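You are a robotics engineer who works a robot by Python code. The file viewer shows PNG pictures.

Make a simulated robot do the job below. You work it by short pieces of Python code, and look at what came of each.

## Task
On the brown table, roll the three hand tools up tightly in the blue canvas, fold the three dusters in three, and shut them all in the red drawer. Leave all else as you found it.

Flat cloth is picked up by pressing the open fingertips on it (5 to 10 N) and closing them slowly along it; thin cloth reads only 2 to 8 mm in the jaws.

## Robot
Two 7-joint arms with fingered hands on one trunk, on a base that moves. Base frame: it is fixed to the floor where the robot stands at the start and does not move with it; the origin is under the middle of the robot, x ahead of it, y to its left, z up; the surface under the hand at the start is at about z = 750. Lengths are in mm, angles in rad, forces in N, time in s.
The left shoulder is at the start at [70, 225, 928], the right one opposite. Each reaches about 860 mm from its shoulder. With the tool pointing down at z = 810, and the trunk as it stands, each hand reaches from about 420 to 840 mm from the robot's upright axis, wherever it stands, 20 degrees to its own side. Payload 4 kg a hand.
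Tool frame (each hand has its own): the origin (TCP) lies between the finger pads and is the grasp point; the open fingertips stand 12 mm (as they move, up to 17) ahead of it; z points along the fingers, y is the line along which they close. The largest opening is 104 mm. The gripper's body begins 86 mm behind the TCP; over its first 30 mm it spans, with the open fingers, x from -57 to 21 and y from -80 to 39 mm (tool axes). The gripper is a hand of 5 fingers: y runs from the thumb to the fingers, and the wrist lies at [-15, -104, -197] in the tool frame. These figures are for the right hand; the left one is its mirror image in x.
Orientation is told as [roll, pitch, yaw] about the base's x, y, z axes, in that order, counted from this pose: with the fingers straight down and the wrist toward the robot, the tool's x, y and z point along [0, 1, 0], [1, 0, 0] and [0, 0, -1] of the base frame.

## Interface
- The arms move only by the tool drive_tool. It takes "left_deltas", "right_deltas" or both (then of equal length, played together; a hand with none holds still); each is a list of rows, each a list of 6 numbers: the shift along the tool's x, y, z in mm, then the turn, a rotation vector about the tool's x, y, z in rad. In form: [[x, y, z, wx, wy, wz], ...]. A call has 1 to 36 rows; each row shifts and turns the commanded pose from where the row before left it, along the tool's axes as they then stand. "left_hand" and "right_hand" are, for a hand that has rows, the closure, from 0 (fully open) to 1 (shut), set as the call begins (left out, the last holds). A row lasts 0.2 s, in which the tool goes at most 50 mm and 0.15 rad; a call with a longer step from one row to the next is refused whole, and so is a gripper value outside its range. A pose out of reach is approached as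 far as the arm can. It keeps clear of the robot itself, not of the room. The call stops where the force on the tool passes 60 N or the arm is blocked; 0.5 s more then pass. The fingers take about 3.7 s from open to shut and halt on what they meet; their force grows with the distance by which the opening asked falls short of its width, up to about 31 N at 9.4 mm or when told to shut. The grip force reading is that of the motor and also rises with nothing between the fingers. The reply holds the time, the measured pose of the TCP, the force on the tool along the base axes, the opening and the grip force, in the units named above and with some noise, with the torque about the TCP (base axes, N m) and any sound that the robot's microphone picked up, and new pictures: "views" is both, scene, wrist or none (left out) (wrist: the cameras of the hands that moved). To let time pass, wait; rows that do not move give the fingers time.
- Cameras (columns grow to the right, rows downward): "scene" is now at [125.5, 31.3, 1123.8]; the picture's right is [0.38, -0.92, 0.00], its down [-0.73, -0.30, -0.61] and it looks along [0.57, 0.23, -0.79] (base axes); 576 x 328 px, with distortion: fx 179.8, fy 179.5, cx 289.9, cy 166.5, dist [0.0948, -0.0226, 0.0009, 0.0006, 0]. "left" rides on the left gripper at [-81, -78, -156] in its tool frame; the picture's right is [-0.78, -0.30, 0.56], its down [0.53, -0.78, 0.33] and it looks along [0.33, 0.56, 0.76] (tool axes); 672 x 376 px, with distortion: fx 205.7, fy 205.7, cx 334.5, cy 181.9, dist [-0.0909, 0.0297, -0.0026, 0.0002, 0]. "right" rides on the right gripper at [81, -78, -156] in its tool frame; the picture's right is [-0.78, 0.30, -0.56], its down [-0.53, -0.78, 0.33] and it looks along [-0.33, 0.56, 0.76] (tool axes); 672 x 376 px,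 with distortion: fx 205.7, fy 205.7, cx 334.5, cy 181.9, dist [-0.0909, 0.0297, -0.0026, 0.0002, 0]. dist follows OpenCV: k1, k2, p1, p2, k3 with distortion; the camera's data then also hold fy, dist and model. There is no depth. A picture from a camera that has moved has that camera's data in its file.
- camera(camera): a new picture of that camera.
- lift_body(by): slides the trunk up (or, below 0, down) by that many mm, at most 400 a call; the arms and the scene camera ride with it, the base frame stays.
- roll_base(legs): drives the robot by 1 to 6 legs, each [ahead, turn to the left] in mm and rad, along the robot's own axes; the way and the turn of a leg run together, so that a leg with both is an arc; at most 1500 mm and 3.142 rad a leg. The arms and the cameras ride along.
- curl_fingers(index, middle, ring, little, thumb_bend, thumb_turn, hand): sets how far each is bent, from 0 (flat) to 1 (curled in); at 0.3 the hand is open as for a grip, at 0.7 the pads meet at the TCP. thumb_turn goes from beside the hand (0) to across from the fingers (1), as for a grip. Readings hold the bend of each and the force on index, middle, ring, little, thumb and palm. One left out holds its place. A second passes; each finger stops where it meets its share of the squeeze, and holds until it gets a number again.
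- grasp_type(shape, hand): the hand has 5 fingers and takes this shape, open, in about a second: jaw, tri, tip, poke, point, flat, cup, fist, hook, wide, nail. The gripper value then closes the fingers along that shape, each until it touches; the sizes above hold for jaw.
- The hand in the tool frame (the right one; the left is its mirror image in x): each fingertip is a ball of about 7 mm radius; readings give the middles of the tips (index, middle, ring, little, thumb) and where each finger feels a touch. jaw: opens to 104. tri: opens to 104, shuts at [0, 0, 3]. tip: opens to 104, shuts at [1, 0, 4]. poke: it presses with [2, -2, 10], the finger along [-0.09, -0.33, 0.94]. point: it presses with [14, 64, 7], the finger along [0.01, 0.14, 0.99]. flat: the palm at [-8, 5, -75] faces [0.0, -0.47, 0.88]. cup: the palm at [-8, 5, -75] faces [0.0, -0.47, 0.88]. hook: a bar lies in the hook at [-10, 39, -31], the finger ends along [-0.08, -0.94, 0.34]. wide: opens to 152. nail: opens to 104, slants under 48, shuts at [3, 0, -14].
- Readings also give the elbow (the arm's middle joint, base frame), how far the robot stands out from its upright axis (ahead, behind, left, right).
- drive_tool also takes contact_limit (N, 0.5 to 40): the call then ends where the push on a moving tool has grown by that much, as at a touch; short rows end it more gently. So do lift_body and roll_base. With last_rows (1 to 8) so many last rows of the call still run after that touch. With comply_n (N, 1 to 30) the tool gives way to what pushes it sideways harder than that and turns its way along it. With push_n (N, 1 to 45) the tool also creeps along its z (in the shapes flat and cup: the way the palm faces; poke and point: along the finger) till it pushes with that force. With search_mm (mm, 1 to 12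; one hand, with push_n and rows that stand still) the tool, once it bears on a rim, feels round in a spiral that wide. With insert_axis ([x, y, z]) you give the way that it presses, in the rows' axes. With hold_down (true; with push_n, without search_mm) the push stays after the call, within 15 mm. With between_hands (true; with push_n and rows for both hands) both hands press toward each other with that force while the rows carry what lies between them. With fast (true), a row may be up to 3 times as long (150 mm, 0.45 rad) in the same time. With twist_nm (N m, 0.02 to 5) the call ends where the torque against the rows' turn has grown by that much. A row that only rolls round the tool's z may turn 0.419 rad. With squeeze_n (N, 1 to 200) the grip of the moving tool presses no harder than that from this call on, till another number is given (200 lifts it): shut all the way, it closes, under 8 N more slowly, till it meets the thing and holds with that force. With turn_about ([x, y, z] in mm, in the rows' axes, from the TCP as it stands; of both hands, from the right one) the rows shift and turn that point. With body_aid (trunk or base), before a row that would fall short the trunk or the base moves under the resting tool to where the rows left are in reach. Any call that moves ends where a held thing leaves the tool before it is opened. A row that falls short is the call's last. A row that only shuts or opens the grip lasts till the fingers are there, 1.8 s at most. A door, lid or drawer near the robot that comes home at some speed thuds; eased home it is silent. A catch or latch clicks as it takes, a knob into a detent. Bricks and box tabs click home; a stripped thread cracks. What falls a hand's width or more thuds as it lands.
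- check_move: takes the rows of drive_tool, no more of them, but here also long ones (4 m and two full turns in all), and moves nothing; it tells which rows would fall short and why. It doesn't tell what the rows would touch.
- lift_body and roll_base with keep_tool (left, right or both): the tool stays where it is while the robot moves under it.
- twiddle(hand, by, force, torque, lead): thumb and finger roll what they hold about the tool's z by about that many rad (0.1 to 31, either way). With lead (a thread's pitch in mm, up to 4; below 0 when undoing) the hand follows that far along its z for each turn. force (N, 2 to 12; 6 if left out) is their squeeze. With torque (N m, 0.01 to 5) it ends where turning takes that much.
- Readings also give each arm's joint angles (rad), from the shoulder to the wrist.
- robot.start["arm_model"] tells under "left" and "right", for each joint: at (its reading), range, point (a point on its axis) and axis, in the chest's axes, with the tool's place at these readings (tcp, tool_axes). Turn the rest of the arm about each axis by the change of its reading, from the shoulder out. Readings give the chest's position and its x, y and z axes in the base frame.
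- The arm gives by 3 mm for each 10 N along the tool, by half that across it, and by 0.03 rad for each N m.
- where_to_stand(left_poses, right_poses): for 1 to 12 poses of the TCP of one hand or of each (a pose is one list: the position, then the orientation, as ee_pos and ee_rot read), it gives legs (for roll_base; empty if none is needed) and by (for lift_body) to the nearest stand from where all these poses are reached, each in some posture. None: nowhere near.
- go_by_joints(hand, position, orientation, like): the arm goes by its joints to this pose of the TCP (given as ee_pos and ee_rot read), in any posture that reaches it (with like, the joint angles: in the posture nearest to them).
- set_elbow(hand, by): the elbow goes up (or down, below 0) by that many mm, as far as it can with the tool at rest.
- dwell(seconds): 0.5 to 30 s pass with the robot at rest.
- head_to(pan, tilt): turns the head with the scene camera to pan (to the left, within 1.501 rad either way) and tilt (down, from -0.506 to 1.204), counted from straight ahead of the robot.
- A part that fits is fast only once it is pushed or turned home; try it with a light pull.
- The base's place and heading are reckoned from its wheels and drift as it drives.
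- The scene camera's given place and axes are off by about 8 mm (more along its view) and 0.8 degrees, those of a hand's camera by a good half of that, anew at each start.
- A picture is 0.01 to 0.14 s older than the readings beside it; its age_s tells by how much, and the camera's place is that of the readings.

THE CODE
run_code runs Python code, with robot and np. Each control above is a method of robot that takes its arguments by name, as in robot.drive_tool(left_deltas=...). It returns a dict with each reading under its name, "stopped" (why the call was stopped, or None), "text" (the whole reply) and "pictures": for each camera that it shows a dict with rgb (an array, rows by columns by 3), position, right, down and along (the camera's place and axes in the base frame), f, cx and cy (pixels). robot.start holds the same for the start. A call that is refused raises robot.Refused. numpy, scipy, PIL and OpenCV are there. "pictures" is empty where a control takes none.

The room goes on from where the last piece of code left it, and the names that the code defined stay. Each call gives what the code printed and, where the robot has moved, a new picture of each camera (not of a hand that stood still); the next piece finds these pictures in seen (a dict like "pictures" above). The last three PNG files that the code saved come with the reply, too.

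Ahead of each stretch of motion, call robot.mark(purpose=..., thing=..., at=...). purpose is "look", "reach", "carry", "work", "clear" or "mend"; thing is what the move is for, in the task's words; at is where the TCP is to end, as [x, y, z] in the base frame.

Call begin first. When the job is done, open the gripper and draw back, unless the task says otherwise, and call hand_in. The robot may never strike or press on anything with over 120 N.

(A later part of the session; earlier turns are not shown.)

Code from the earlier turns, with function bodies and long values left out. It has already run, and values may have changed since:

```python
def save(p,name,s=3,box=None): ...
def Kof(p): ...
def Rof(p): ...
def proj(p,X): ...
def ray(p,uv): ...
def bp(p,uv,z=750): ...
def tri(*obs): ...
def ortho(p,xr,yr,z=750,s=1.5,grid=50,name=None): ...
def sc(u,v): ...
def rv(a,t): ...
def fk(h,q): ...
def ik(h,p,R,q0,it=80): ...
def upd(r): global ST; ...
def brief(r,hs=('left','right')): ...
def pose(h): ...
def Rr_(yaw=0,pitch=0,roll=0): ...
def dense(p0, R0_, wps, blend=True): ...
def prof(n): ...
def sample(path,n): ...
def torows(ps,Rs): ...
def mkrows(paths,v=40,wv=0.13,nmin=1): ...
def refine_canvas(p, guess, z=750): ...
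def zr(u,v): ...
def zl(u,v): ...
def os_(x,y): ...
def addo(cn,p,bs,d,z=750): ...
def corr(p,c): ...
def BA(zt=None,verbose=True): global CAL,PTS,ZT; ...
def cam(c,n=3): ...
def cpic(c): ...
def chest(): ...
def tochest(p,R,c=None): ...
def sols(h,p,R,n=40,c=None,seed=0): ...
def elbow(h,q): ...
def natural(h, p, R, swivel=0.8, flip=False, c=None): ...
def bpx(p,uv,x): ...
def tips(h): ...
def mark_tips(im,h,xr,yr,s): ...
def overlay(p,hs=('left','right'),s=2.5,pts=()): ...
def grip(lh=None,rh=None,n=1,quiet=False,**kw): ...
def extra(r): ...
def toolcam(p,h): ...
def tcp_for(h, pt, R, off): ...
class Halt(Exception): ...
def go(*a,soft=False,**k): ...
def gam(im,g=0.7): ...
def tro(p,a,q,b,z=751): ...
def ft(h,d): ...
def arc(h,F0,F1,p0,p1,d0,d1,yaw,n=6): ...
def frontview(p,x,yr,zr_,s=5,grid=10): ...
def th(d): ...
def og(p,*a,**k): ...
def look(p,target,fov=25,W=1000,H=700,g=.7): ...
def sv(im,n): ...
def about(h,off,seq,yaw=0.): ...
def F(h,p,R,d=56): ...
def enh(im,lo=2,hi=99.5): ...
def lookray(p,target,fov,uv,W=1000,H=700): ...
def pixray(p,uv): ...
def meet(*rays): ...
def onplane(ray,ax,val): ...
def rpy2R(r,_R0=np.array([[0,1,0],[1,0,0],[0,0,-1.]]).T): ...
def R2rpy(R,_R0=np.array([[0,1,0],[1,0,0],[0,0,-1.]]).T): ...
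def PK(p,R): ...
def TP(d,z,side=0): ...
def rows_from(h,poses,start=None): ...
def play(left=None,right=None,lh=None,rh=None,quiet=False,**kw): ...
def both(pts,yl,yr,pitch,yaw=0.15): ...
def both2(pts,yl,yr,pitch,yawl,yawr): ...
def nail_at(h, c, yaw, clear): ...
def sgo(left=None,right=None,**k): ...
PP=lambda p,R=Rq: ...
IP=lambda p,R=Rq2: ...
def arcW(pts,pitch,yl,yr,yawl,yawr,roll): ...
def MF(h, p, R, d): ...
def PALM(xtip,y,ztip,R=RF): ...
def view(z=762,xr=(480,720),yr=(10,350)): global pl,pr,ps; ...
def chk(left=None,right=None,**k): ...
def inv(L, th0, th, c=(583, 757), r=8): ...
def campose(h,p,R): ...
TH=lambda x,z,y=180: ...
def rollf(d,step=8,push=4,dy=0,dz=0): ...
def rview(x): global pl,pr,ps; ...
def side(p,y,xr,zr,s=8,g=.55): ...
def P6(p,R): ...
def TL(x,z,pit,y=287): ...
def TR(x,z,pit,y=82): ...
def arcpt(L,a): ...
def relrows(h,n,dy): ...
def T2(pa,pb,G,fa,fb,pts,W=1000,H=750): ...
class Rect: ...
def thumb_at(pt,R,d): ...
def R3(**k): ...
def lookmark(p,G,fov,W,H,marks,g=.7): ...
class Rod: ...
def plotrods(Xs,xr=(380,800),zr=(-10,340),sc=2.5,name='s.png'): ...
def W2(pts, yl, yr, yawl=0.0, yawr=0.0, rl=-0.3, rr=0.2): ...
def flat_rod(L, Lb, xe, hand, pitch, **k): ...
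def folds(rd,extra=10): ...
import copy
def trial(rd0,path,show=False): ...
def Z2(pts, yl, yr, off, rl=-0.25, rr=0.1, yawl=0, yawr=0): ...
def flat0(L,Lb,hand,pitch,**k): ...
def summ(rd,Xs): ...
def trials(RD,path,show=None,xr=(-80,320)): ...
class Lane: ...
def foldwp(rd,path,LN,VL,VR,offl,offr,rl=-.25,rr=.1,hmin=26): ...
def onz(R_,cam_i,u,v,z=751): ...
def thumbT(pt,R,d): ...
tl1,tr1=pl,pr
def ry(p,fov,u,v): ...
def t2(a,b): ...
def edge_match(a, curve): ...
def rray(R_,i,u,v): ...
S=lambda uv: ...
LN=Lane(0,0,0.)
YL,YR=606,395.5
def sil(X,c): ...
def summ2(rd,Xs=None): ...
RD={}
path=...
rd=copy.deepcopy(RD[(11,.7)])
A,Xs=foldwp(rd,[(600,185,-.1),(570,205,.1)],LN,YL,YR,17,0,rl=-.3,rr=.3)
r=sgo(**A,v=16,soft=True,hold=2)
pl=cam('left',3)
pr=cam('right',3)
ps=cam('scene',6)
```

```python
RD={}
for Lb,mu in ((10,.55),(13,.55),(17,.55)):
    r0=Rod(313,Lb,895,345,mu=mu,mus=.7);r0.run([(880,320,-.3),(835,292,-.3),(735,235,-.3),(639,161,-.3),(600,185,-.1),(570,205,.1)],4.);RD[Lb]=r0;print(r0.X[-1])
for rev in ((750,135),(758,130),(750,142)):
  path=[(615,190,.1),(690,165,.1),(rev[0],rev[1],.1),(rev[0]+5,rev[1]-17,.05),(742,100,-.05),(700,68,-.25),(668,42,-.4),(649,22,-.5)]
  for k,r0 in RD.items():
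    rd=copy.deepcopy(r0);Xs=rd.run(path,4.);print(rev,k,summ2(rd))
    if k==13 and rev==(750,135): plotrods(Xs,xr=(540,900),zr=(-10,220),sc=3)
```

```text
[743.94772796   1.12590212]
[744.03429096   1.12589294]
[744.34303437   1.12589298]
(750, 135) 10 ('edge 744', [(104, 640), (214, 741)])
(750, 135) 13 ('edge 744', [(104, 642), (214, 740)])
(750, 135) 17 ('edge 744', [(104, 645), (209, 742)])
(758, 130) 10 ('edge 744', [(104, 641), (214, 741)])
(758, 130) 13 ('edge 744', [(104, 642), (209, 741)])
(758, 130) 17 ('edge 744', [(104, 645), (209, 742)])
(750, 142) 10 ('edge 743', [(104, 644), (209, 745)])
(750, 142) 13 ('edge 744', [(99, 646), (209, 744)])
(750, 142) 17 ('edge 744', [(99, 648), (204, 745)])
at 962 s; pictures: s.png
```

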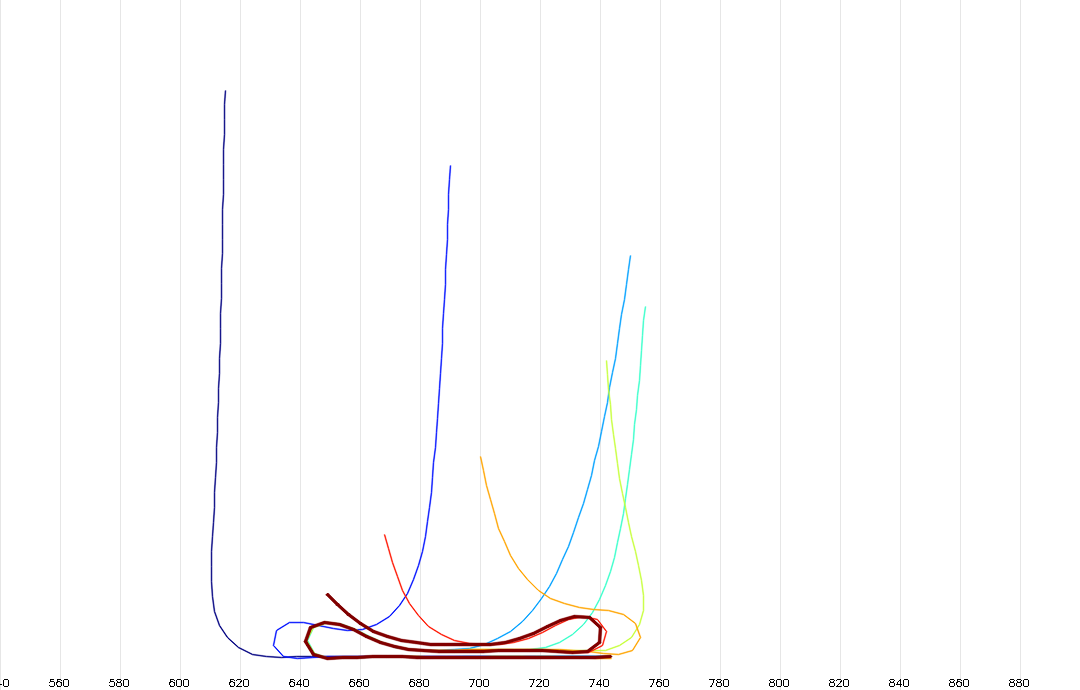

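```python
a_=0.025;LN=Lane(744-744*np.cos(a_),385-744*np.sin(a_),a_)
VL=LN.uv(pose('left')[0])[1]+1;VR=LN.uv(pose('right')[0])[1]-1;print(LN.uv(pose('left')[0]),LN.uv(pose('right')[0]))
rd=copy.deepcopy(RD[13])
A,Xs=foldwp(rd,[(615,190,.1),(690,165,.05),(748,133,0),(753,118,0)],LN,VL,VR,17,0,rl=-.25,rr=.25)
robot.mark(purpose='work',thing='teal duster: first fold',at=list(A['left'][-1][0].round()))
r=sgo(**A,v=18,soft=True,hold=1)
pl=cam('left',3);pr=cam('right',3)
sv(np.hstack([og(pl,(590,800),(340,660),756,2.2,20),og(pr,(590,800),(340,660),756,2.2,20)]),'o.png');print(summ2(rd))
```

```text
[579.2 225.1] [570.1  14.7]
t=965.4 stop=None
  left p=[745.7, 610.4, 850.3] rot=[-0.248, 0.004, 0.019] F=[1.4, -0.3, -0.1] w=0.0 g=17.8 ff=[0.1, 0.0, 0.1, 0.0, 0.0, 0.0]
  right p=[752.6, 398.9, 868.3] rot=[0.255, 0.0, 0.024] F=[1.0, -0.9, -0.3] w=0.0 g=18.4 ff=[0.0, 0.1, 0.0, 0.0, 0.0, 0.0]
('edge 744', [(104, 642)])
at 965 s; pictures: scene, right, left, o.png
```

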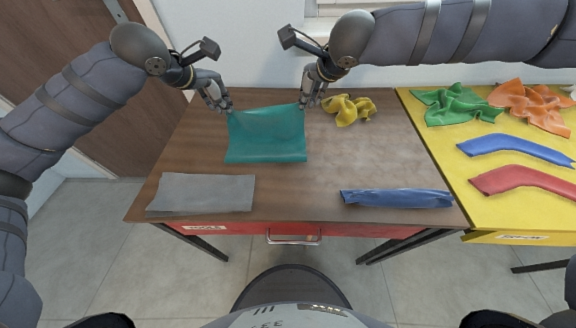

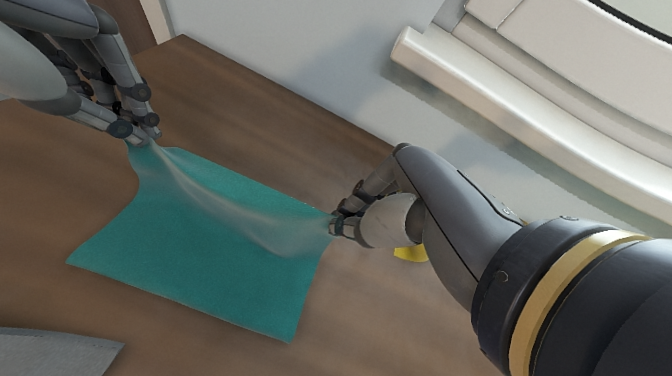

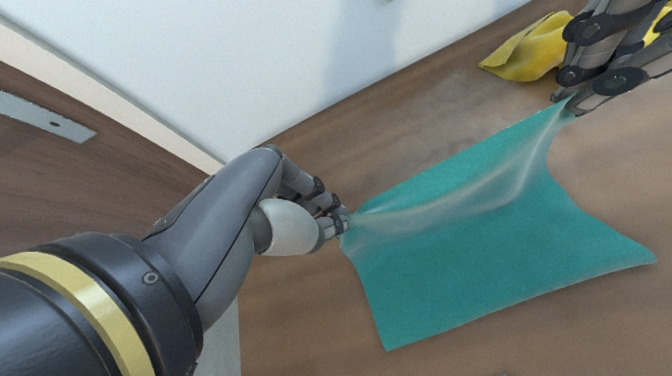

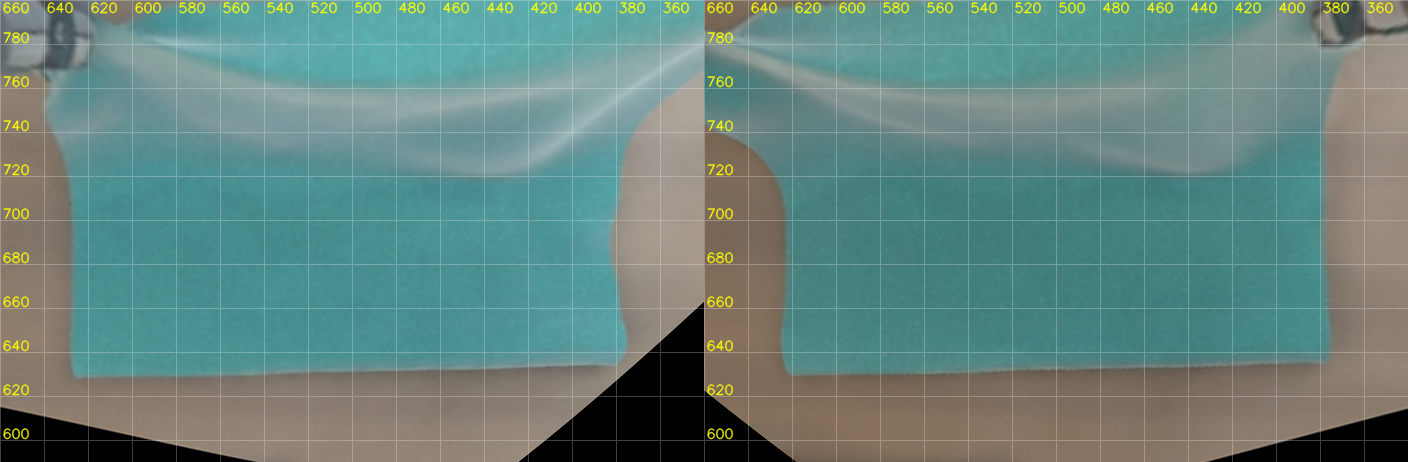

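```python
A,Xs=foldwp(rd,[(760,133,0),(766,132,0)],LN,VL,VR,17,0,rl=-.25,rr=.25);print(summ2(rd))
r=sgo(**A,v=8,soft=True,hold=1)
pl=cam('left',3);pr=cam('right',3)
sv(np.hstack([og(pl,(590,800),(340,660),756,2.2,20),og(pr,(590,800),(340,660),756,2.2,20)]),'o.png')
```

```text
('edge 744', [(99, 648)])
t=966.7 stop=None
  left p=[757.4, 611.5, 864.9] rot=[-0.248, 0.005, 0.028] F=[0.2, -1.3, 0.1] w=0.0 g=17.9 ff=[0.0, 0.0, 0.1, 0.0, 0.0, 0.0]
  right p=[766.4, 399.3, 882.4] rot=[0.246, 0.002, 0.025] F=[-2.0, -0.5, -1.0] w=0.0 g=18.3 ff=[0.1, 0.0, 0.1, 0.0, 0.1, 0.0]
at 967 s; pictures: scene, right, left, o.png
```

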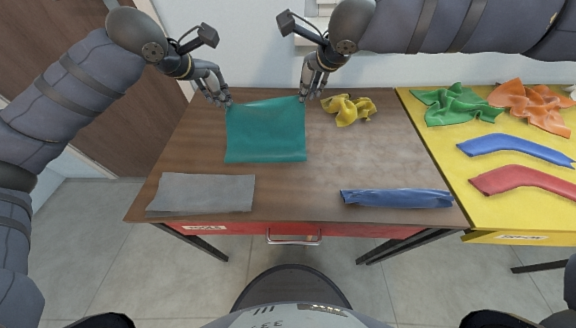

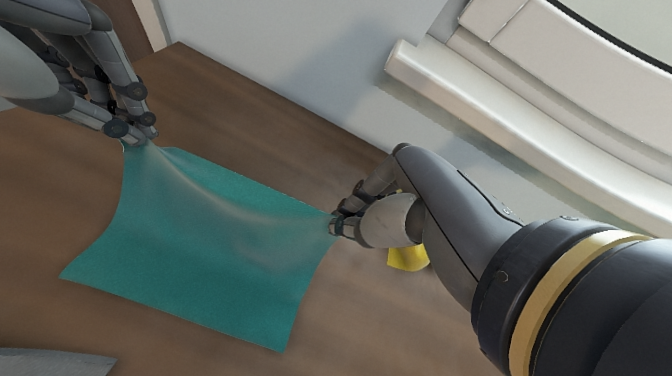

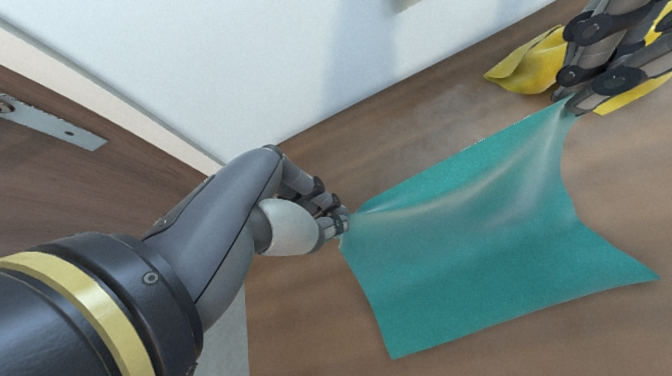

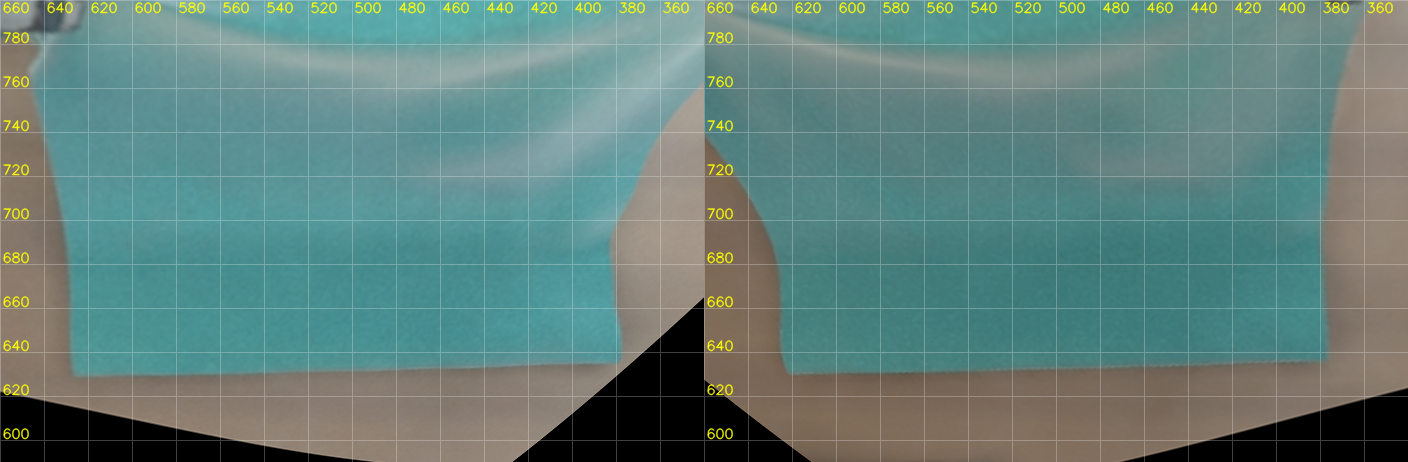

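```python
A,Xs=foldwp(rd,[(768,147,0)],LN,VL,VR,17,0,rl=-.25,rr=.25);print(summ2(rd))
r=sgo(**A,v=6,soft=True,hold=1)
pl=cam('left',3);pr=cam('right',3)
sv(np.hstack([og(pl,(590,800),(340,660),756,2.2,20),og(pr,(590,800),(340,660),756,2.2,20)]),'o.png')
```

```text
('edge 744', [(89, 656)])
t=967.8 stop=None
  left p=[760.2, 612.1, 880.6] rot=[-0.25, -0.003, 0.028] F=[-0.5, -1.2, -0.2] w=0.0 g=17.7 ff=[0.0, 0.0, 0.0, 0.0, 0.1, 0.0]
  right p=[766.7, 399.8, 896.4] rot=[0.255, 0.002, 0.024] F=[-1.3, -0.6, -1.4] w=0.0 g=18.4 ff=[0.0, 0.0, 0.0, 0.0, 0.0, 0.0]
at 968 s; pictures: scene, right, left, o.png
```

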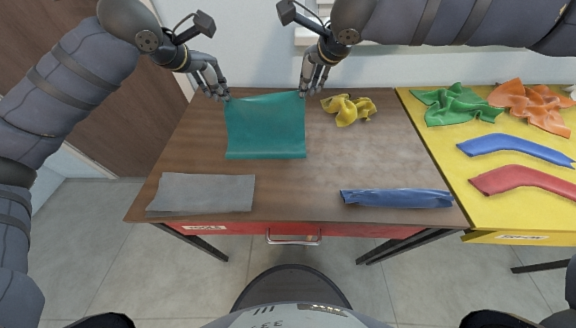

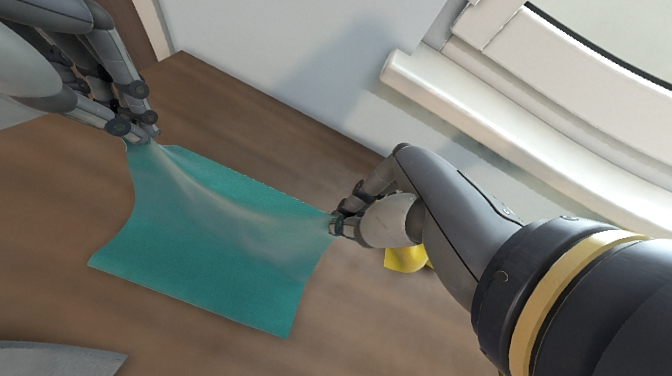

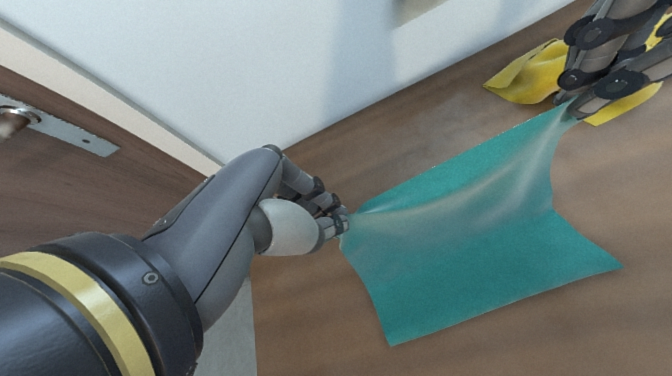

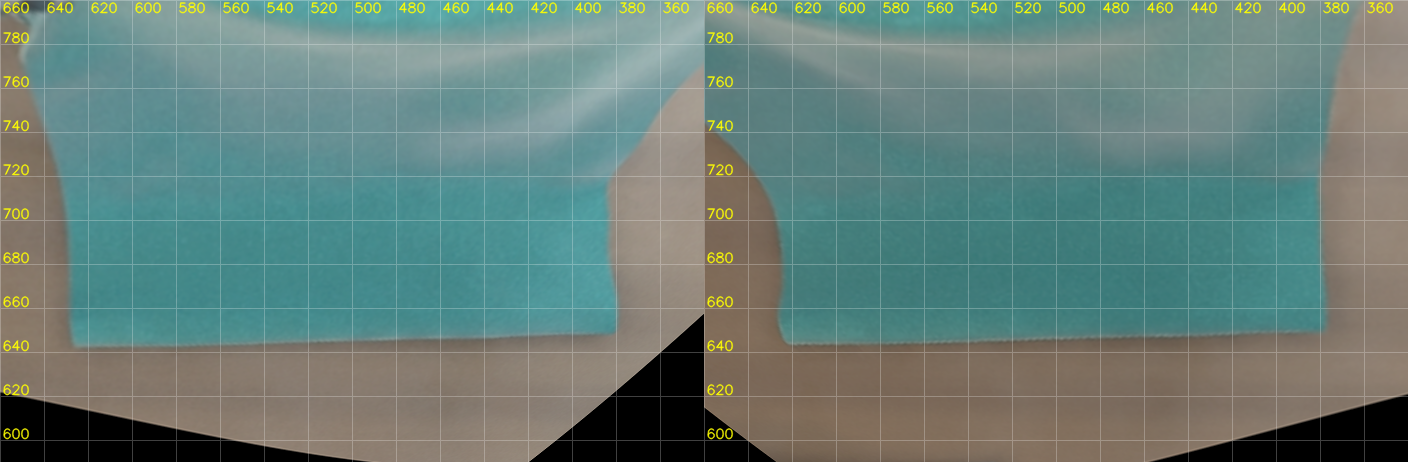

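```python
A,Xs=foldwp(rd,[(765,128,0),(748,106,-.05),(708,74,-.2),(677,46,-.35),(660,25,-.45)],LN,VL,VR,17,0,rl=-.25,rr=.25,hmin=24);print(summ2(rd))
for a,b in zip(A['left'],A['right']): print(a[0].round(),b[0].round(),np.linalg.norm(a[0]-b[0]).round(1))
robot.mark(purpose='work',thing='teal duster: second fold',at=list(A['left'][-1][0].round()))
r=sgo(**A,v=14,soft=True,hold=1)
pl=cam('left',3);pr=cam('right',3);ps=cam('scene',5)
sv(np.hstack([og(pl,(590,800),(340,660),757,2.2,20),og(pr,(590,800),(340,660),757,2.2,20)]),'o.png')
sv(look(ps,(690,500,770),40,1100,700,.8),'b.png')
```

```text
('edge 744', [(89, 656), (204, 759)])
[759. 612. 861.] [765. 399. 878.] 213.1
[744. 611. 839.] [748. 399. 856.] 213.1
[704. 610. 807.] [708. 398. 824.] 213.1
[677. 609. 780.] [677. 397. 796.] 213.1
[662. 609. 774.] [660. 397. 775.] 212.5
t=971.7 stop=None
  left p=[661.8, 609.1, 774.1] rot=[-0.253, -0.447, 0.026] F=[0.7, -1.4, 0.2] w=0.0 g=17.7 ff=[0.0, 0.1, 0.0, 0.0, 0.0, 0.0]
  right p=[660.6, 395.9, 775.2] rot=[0.25, -0.455, 0.025] F=[-0.6, -0.1, -0.5] w=0.0 g=17.6 ff=[0.0, 0.0, 0.1, 0.1, 0.0, 0.0]
at 972 s; pictures: scene, right, left, o.png, b.png
```

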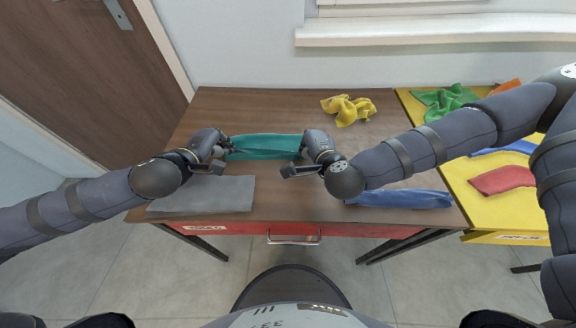

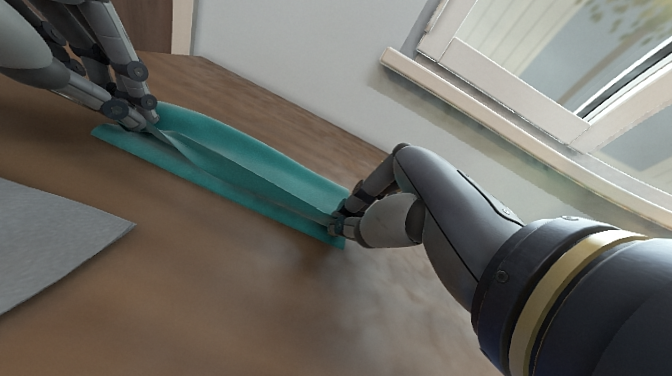

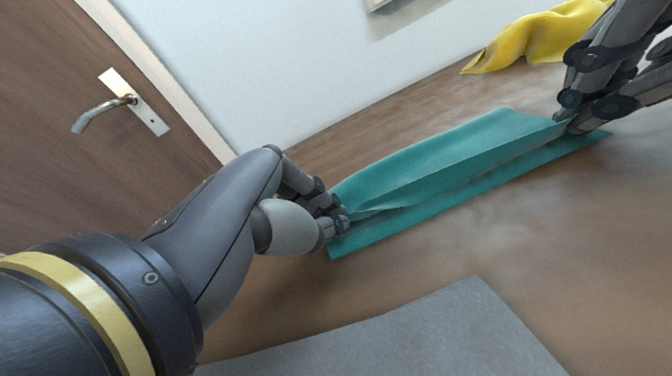

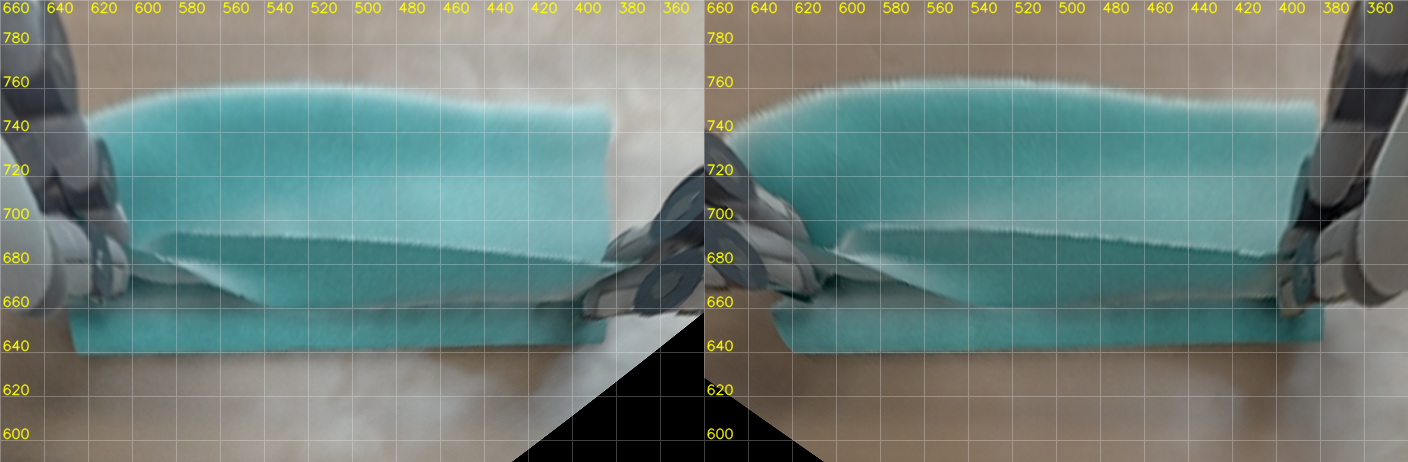

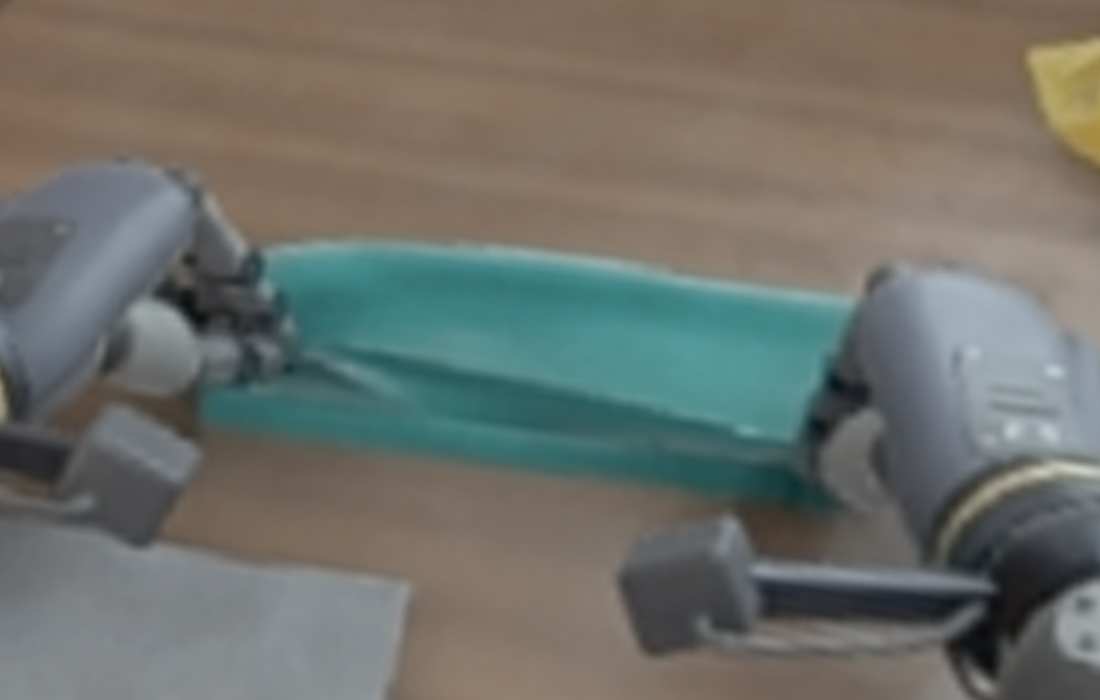

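```python
def fingT(pt,R,d): return np.array(pt,float)-R@np.array([0,d/2,4])
rowsL=[];rowsR=[]
for h,rows,ro,dy in(('left',rowsL,-.25,5),('right',rowsR,.25,-3)):
    p,R=pose(h);F0=p+R@np.array([0,6,4])
    for i in range(5):
        t=(i+1)/5;Rn=Rr_(.025,-.45+.33*t,ro*(1-.5*t));rows.append((fingT(F0+[0,0,-3*t],Rn,12+29*t),Rn))
    for x,z in((658,769.5),(648,769),(638,769),(628,772),(620,785),(615,810),(612,840)):
        rows.append((fingT((x,F0[1]+dy,z),Rn,41),Rn))
    print(F0.round(1))
robot.mark(purpose='clear',thing='teal duster',at=[592,612,842])
r=play(left=rowsL,right=rowsR,lh=.75,rh=.75,squeeze_n=200)
pl=cam('left',3);pr=cam('right',3);ps=cam('scene',5)
sv(np.hstack([og(pl,(590,800),(340,660),757,2.2,20),og(pr,(590,800),(340,660),757,2.2,20)]),'o.png')
sv(look(ps,(690,500,770),40,1100,700,.8),'b.png')
```

```text
[668.9 608.3 773.2]
[667.7 397.1 774.4]
t=974.4 stop=None
  left p=[600.6, 613.6, 785.6] rot=[-0.122, -0.122, 0.018] F=[1.5, -0.1, 0.0] w=25.7 g=0.1 ff=[0.0, 0.1, 0.1, 0.0, 0.1, 0.0]
  right p=[593.8, 392.6, 811.3] rot=[0.12, -0.12, 0.028] F=[-0.1, 0.0, -0.5] w=25.7 g=0.1 ff=[0.0, 0.0, 0.0, 0.0, 0.1, 0.0]
   >> left hand out of reach, approached as far as the arm can: row 11 (row 11: joint 4 at its end (1 is at the shoulder); short by 26.0 mm and 0.0 rad)
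at 974 s; pictures: scene, right, left, o.png, b.png
```

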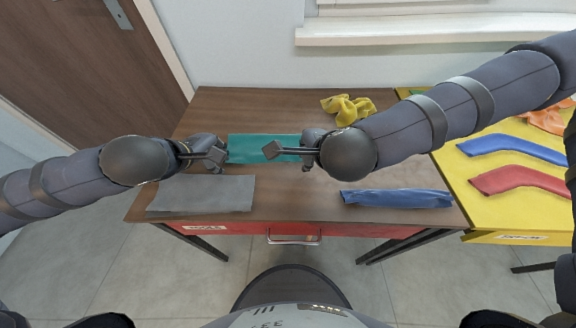

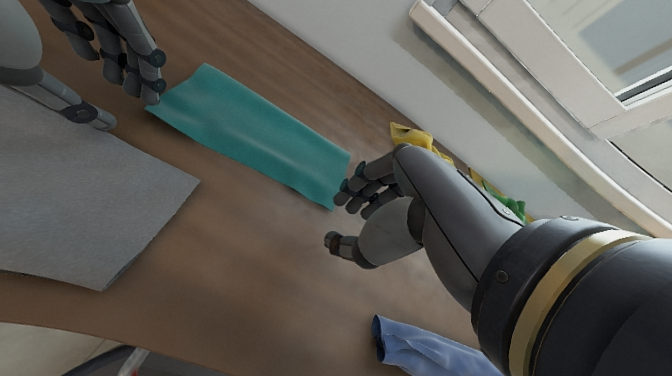

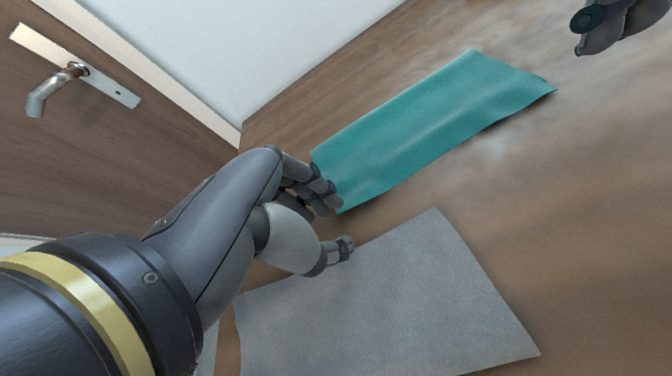

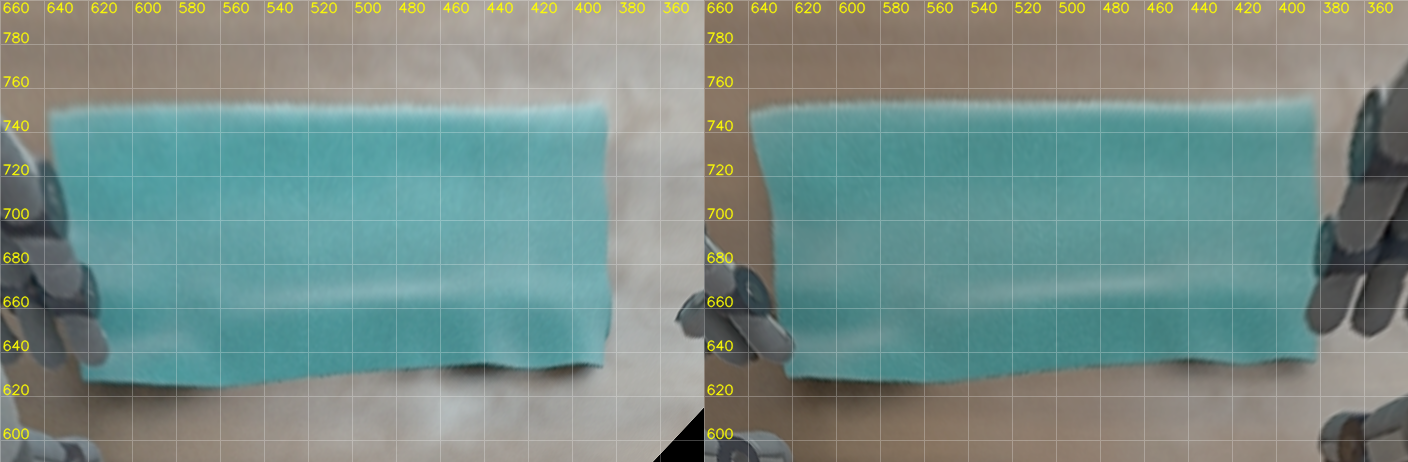

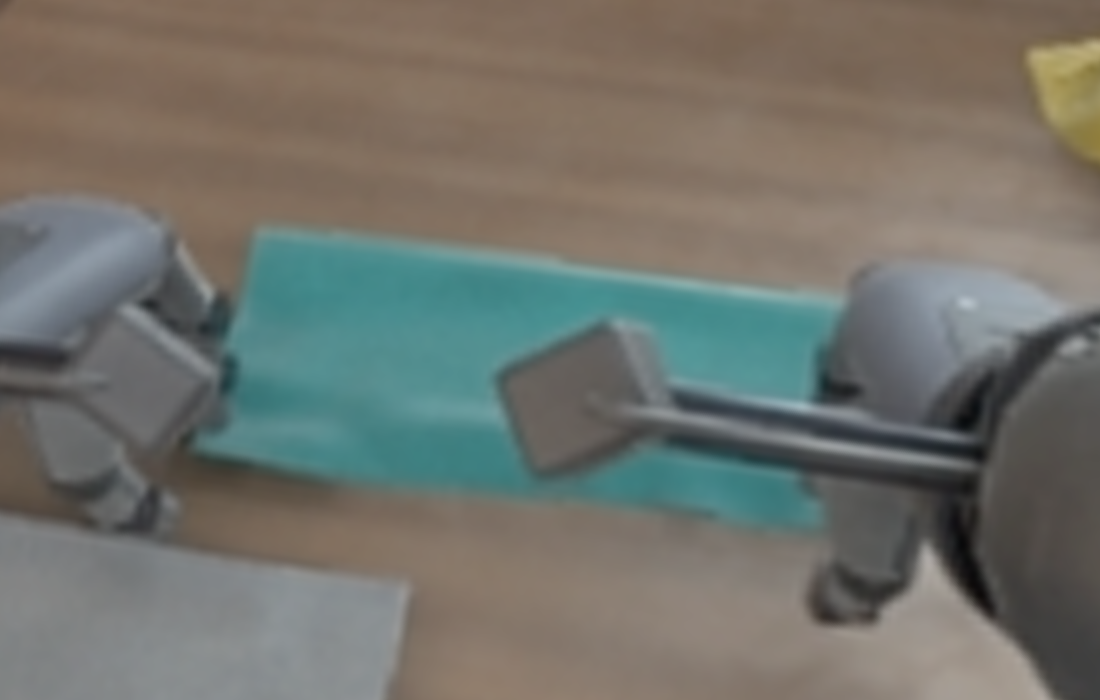

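```python
Lw=[((630,605,830),Rr_(0,0,-.15)),((720,400,900),Rr_(-.4,0,-.15))]
Rw=[((630,370,850),Rr_(0,0,.1)),((720,150,890),Rr_(.1,0,.1))]
print(chk(left=Lw,right=Rw))
robot.mark(purpose='reach',thing='yellow duster',at=[720,150,890])
r=sgo(left=Lw,right=Rw,v=35,soft=True,hold=1)
pl=cam('left',8);pr=cam('right',8);yl0,yr0=pl,pr
RB=Rect(pl,pr,(880,215,775),270,g=.85);RB.show('a.png')
sv(np.hstack([og(pl,(760,1000),(80,350),751,2.6,20),og(pr,(760,1000),(80,350),751,2.6,20)]),'o.png')
print(pl['position'],pr['position'])
```

```text
every row is in reach
t=977.5 stop=None
  left p=[720.9, 400.8, 900.2] rot=[-0.152, 0.0, -0.395] F=[2.2, 0.1, 0.2] w=25.7 g=0.1 ff=[0.0, 0.1, 0.0, 0.0, 0.0, 0.0]
  right p=[719.9, 149.4, 889.0] rot=[0.103, 0.0, 0.098] F=[-1.7, 0.2, -1.8] w=25.7 g=0.0 ff=[0.0, 0.0, 0.0, 0.0, 0.0, 0.0]
[ 630.20804622  376.62506659 1066.49579576] [ 631.77990721  210.34697951 1056.48237983]
at 978 s; pictures: scene, right, left, a.png, o.png
```

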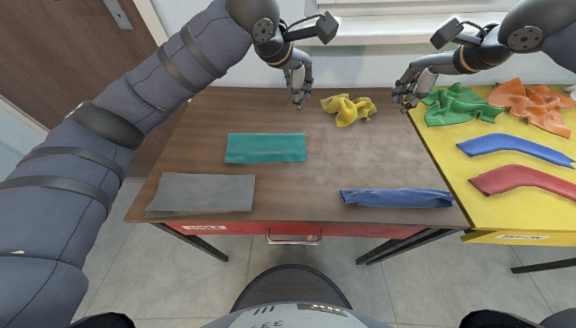

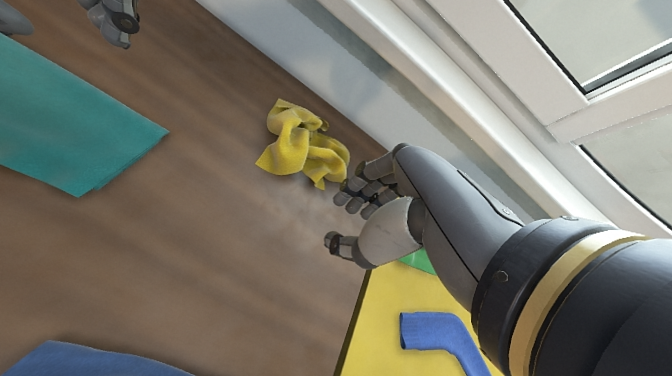

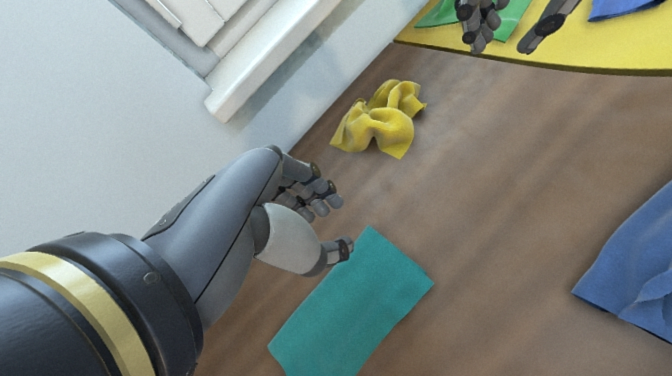

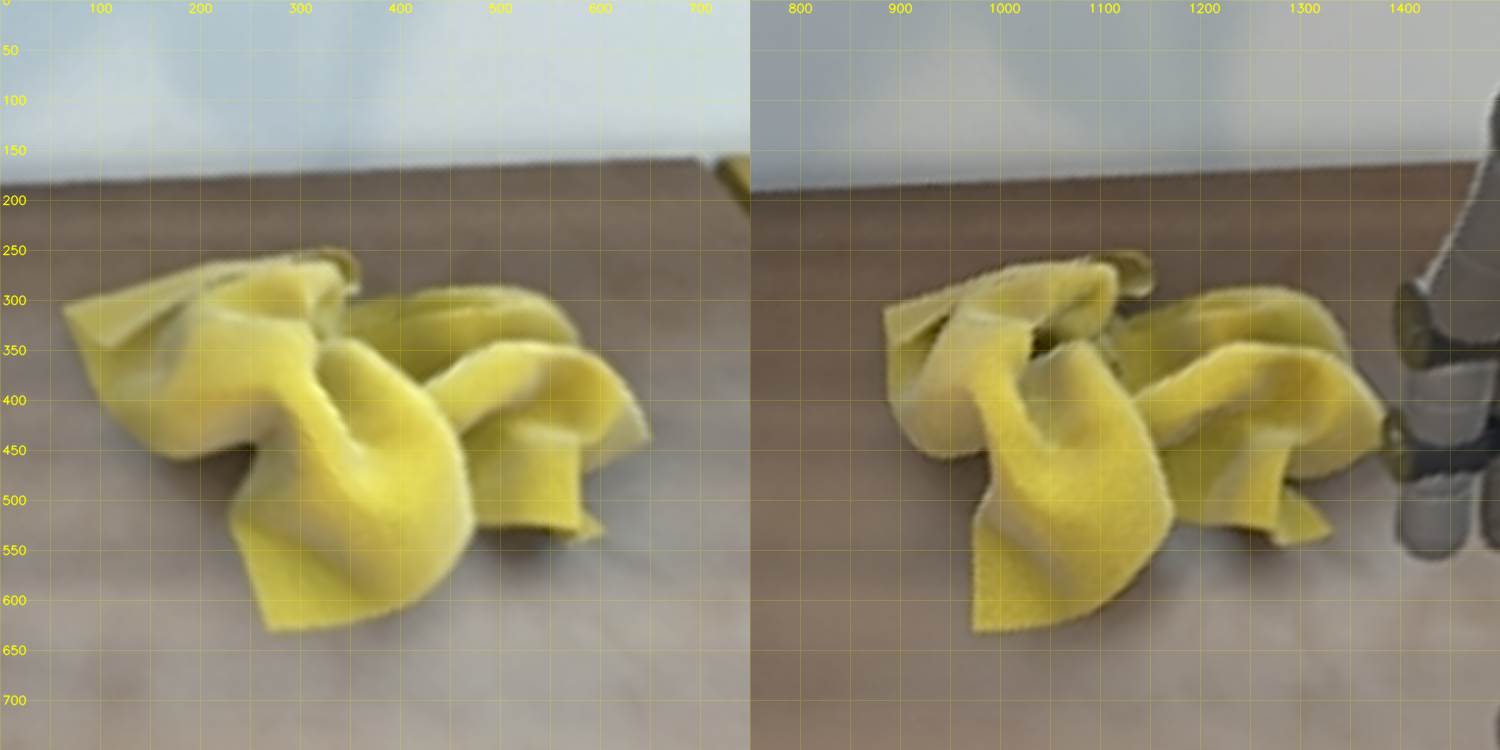

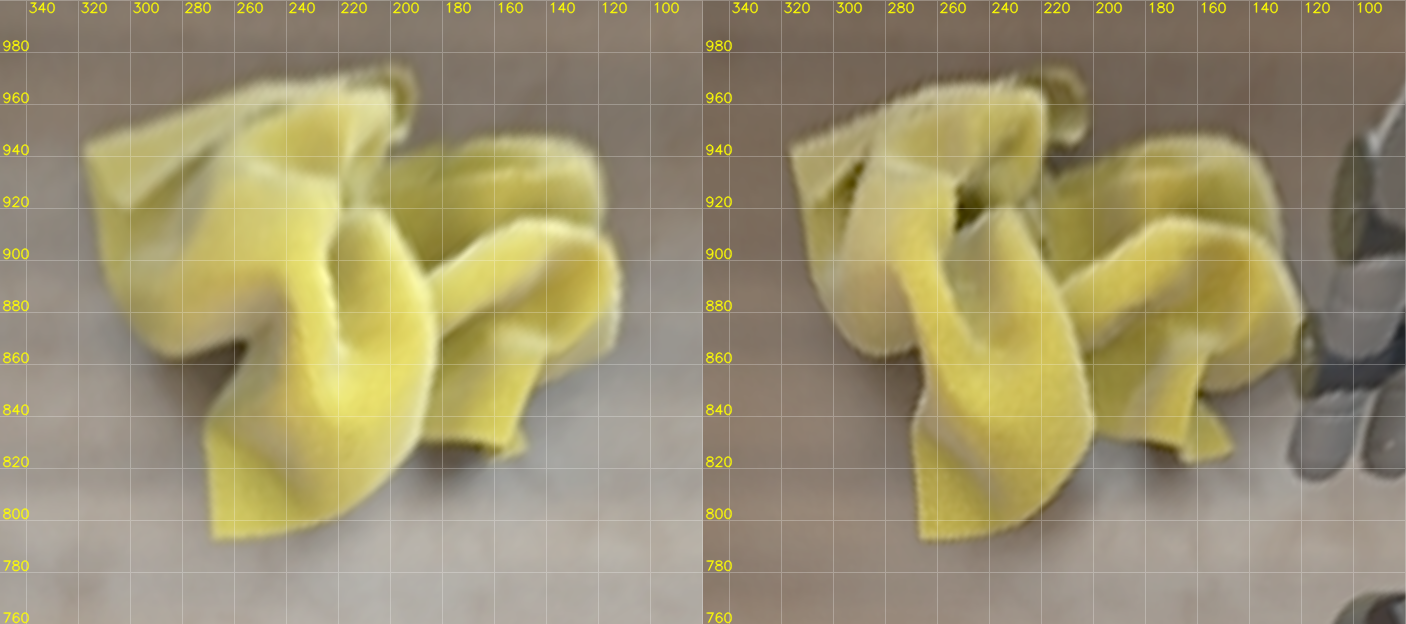

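```python
RB=Rect(pl,pr,(840,262,765),130,g=.9);RB.show('a.png')
sv(np.hstack([look(pl,(840,262,765),22,750,750,.9),look(tl1,(840,262,765),14,750,750,.9)]),'b.png')
```

```text
at 978 s; pictures: a.png, b.png
```

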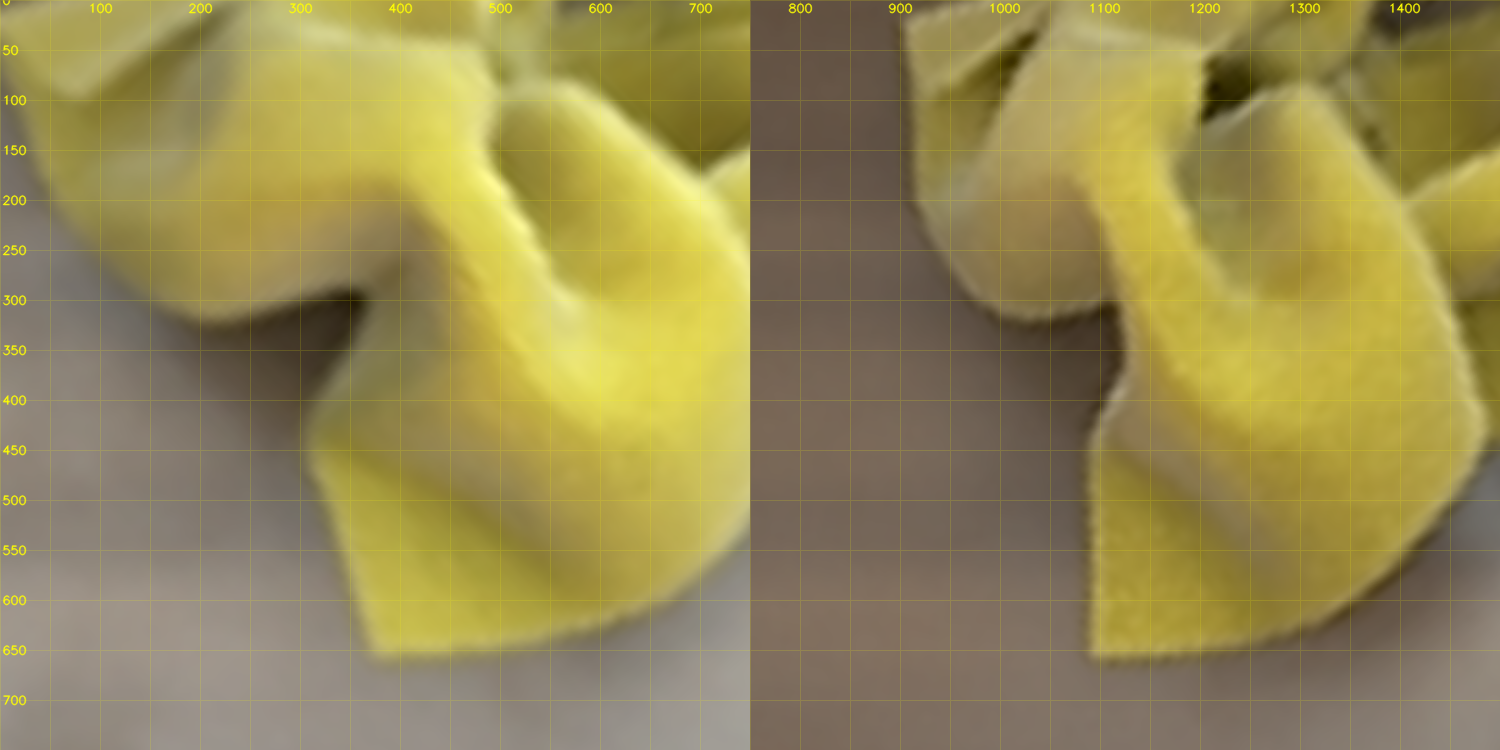

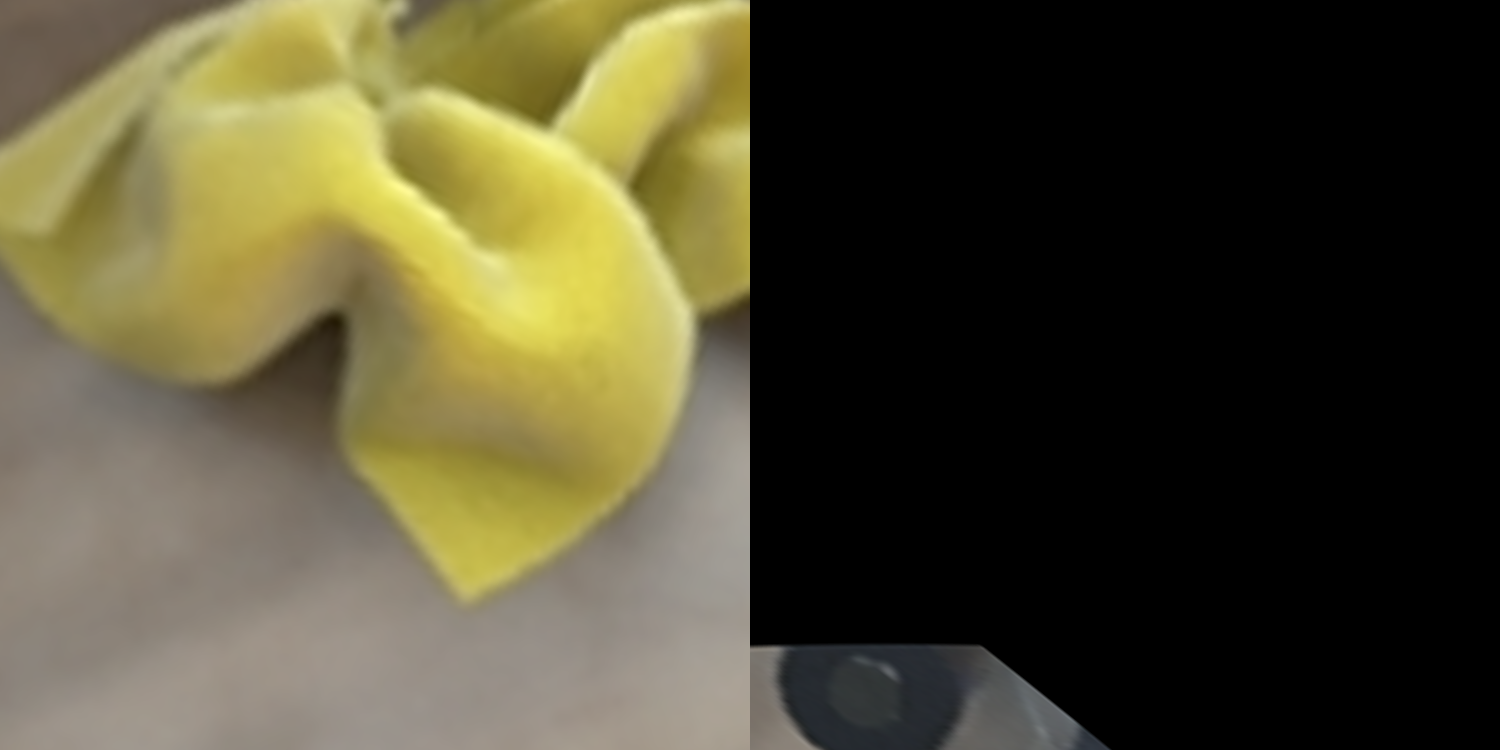

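```python
for ua,ub,v in [(375,1090,657),(345,1090,560),(308,1090,450),(320,1110,400),(352,1125,350),(365,1120,300),(215,1030,322),(110,945,260),(55,917,200),(15,908,100)]: print('short',v,RB.tri(ua,ub,v))
for ua,ub,v in [(500,1230,645),(660,1350,600),(735,1420,550),(765,1455,500)]: print('long',v,RB.tri(ua,ub,v))
for ua,ub,v in [(560,1240,300),(490,1170,170),(580,1300,85)]: print('top',v,RB.tri(ua,ub,v))
for yaw in (-1.0,-1.3,-1.55):
  for pit in (0,-.5):
    R=Rr_(yaw,pit,0)
    print(yaw,pit,chk(left=[((700,600,950),Rr_(-.4,-.2,-.6))],right=[((790,265,830),R),((808,255,762),R)])[:200])
```

```text
short 657 [794.2 267.3 748.3]
short 560 [812.8 268.6 748.4]
short 450 [836.1 270.4 747.6]
short 400 [845.3 267.1 749.9]
short 350 [848.7 263.1 760.4]
short 300 [851.7 262.8 771.1]
short 322 [863.  283.1 750.6]
short 260 [877.7 300.6 751.4]
short 200 [895.1 308.6 748.8]
short 100 [921.7 313.6 749.1]
long 645 [798.5 244.4 743.4]
long 600 [798.2 223.3 758.7]
long 550 [804.1 211.7 764.2]
long 500 [811.6 205.8 767.1]
top 300 [835.9 239.6 790.7]
top 170 [852.9 250.3 803.5]
top 85 [873.7 229.8 800.2]
-1.0 0 every row is in reach
-1.0 -0.5 every row is in reach
-1.3 0 every row is in reach
-1.3 -0.5 every row is in reach
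-1.55 0 every row is in reach
-1.55 -0.5 every row is in reach
at 978 s; pictures: scene
```

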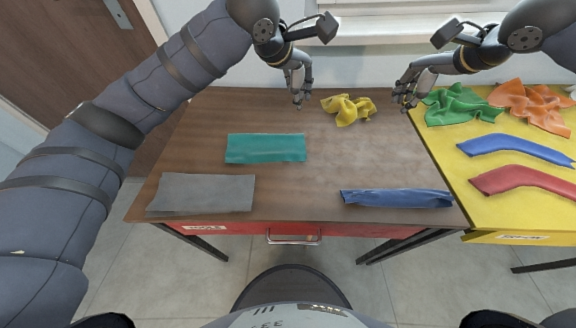

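```python
RY_=Rr_(-1.1,0,0)
Lw=[((700,480,930),Rr_(-.4,-.15,-.5)),((700,550,945),Rr_(-.3,-.3,-.8))]
Rw=[((795,240,850),Rr_(-.8,0,.05)),((810,247,800),RY_),((810,247,768),RY_)]
print(chk(left=Lw,right=Rw))
robot.mark(purpose='reach',thing='yellow duster corner',at=[810,247,763])
r=sgo(left=Lw,right=Rw,v=22,rh=0.79,lh=.73,soft=True)
pr=cam('right',3);pl=cam('left',3)
sv(mark_tips(og(pr,(760,870),(195,305),752,6,10),'right',(760,870),(195,305),6),'o.png');print(tips('right').round(1))
sv(look(pl,(810,250,770),22,900,700,.9),'a.png')
```

```text
every row is in reach
t=980.8 stop=None
  left p=[700.7, 550.4, 945.0] rot=[-0.798, -0.297, -0.302] F=[1.7, -0.3, -0.9] w=27.3 g=0.1 ff=[0.0, 0.1, 0.0, 0.0, 0.0, 0.0]
  right p=[809.8, 247.4, 767.9] rot=[-0.002, 0.002, -1.096] F=[-1.1, -0.8, -0.8] w=19.5 g=0.0 ff=[0.1, 0.1, 0.0, 0.0, 0.1, 0.0]
[[822.8 234.5 763.7]
 [808.7 225.8 763.1]
 [794.9 217.7 767.2]
 [781.4 209.3 779.7]
 [801.3 265.4 764.6]]
at 981 s; pictures: scene, right, left, o.png, a.png
```

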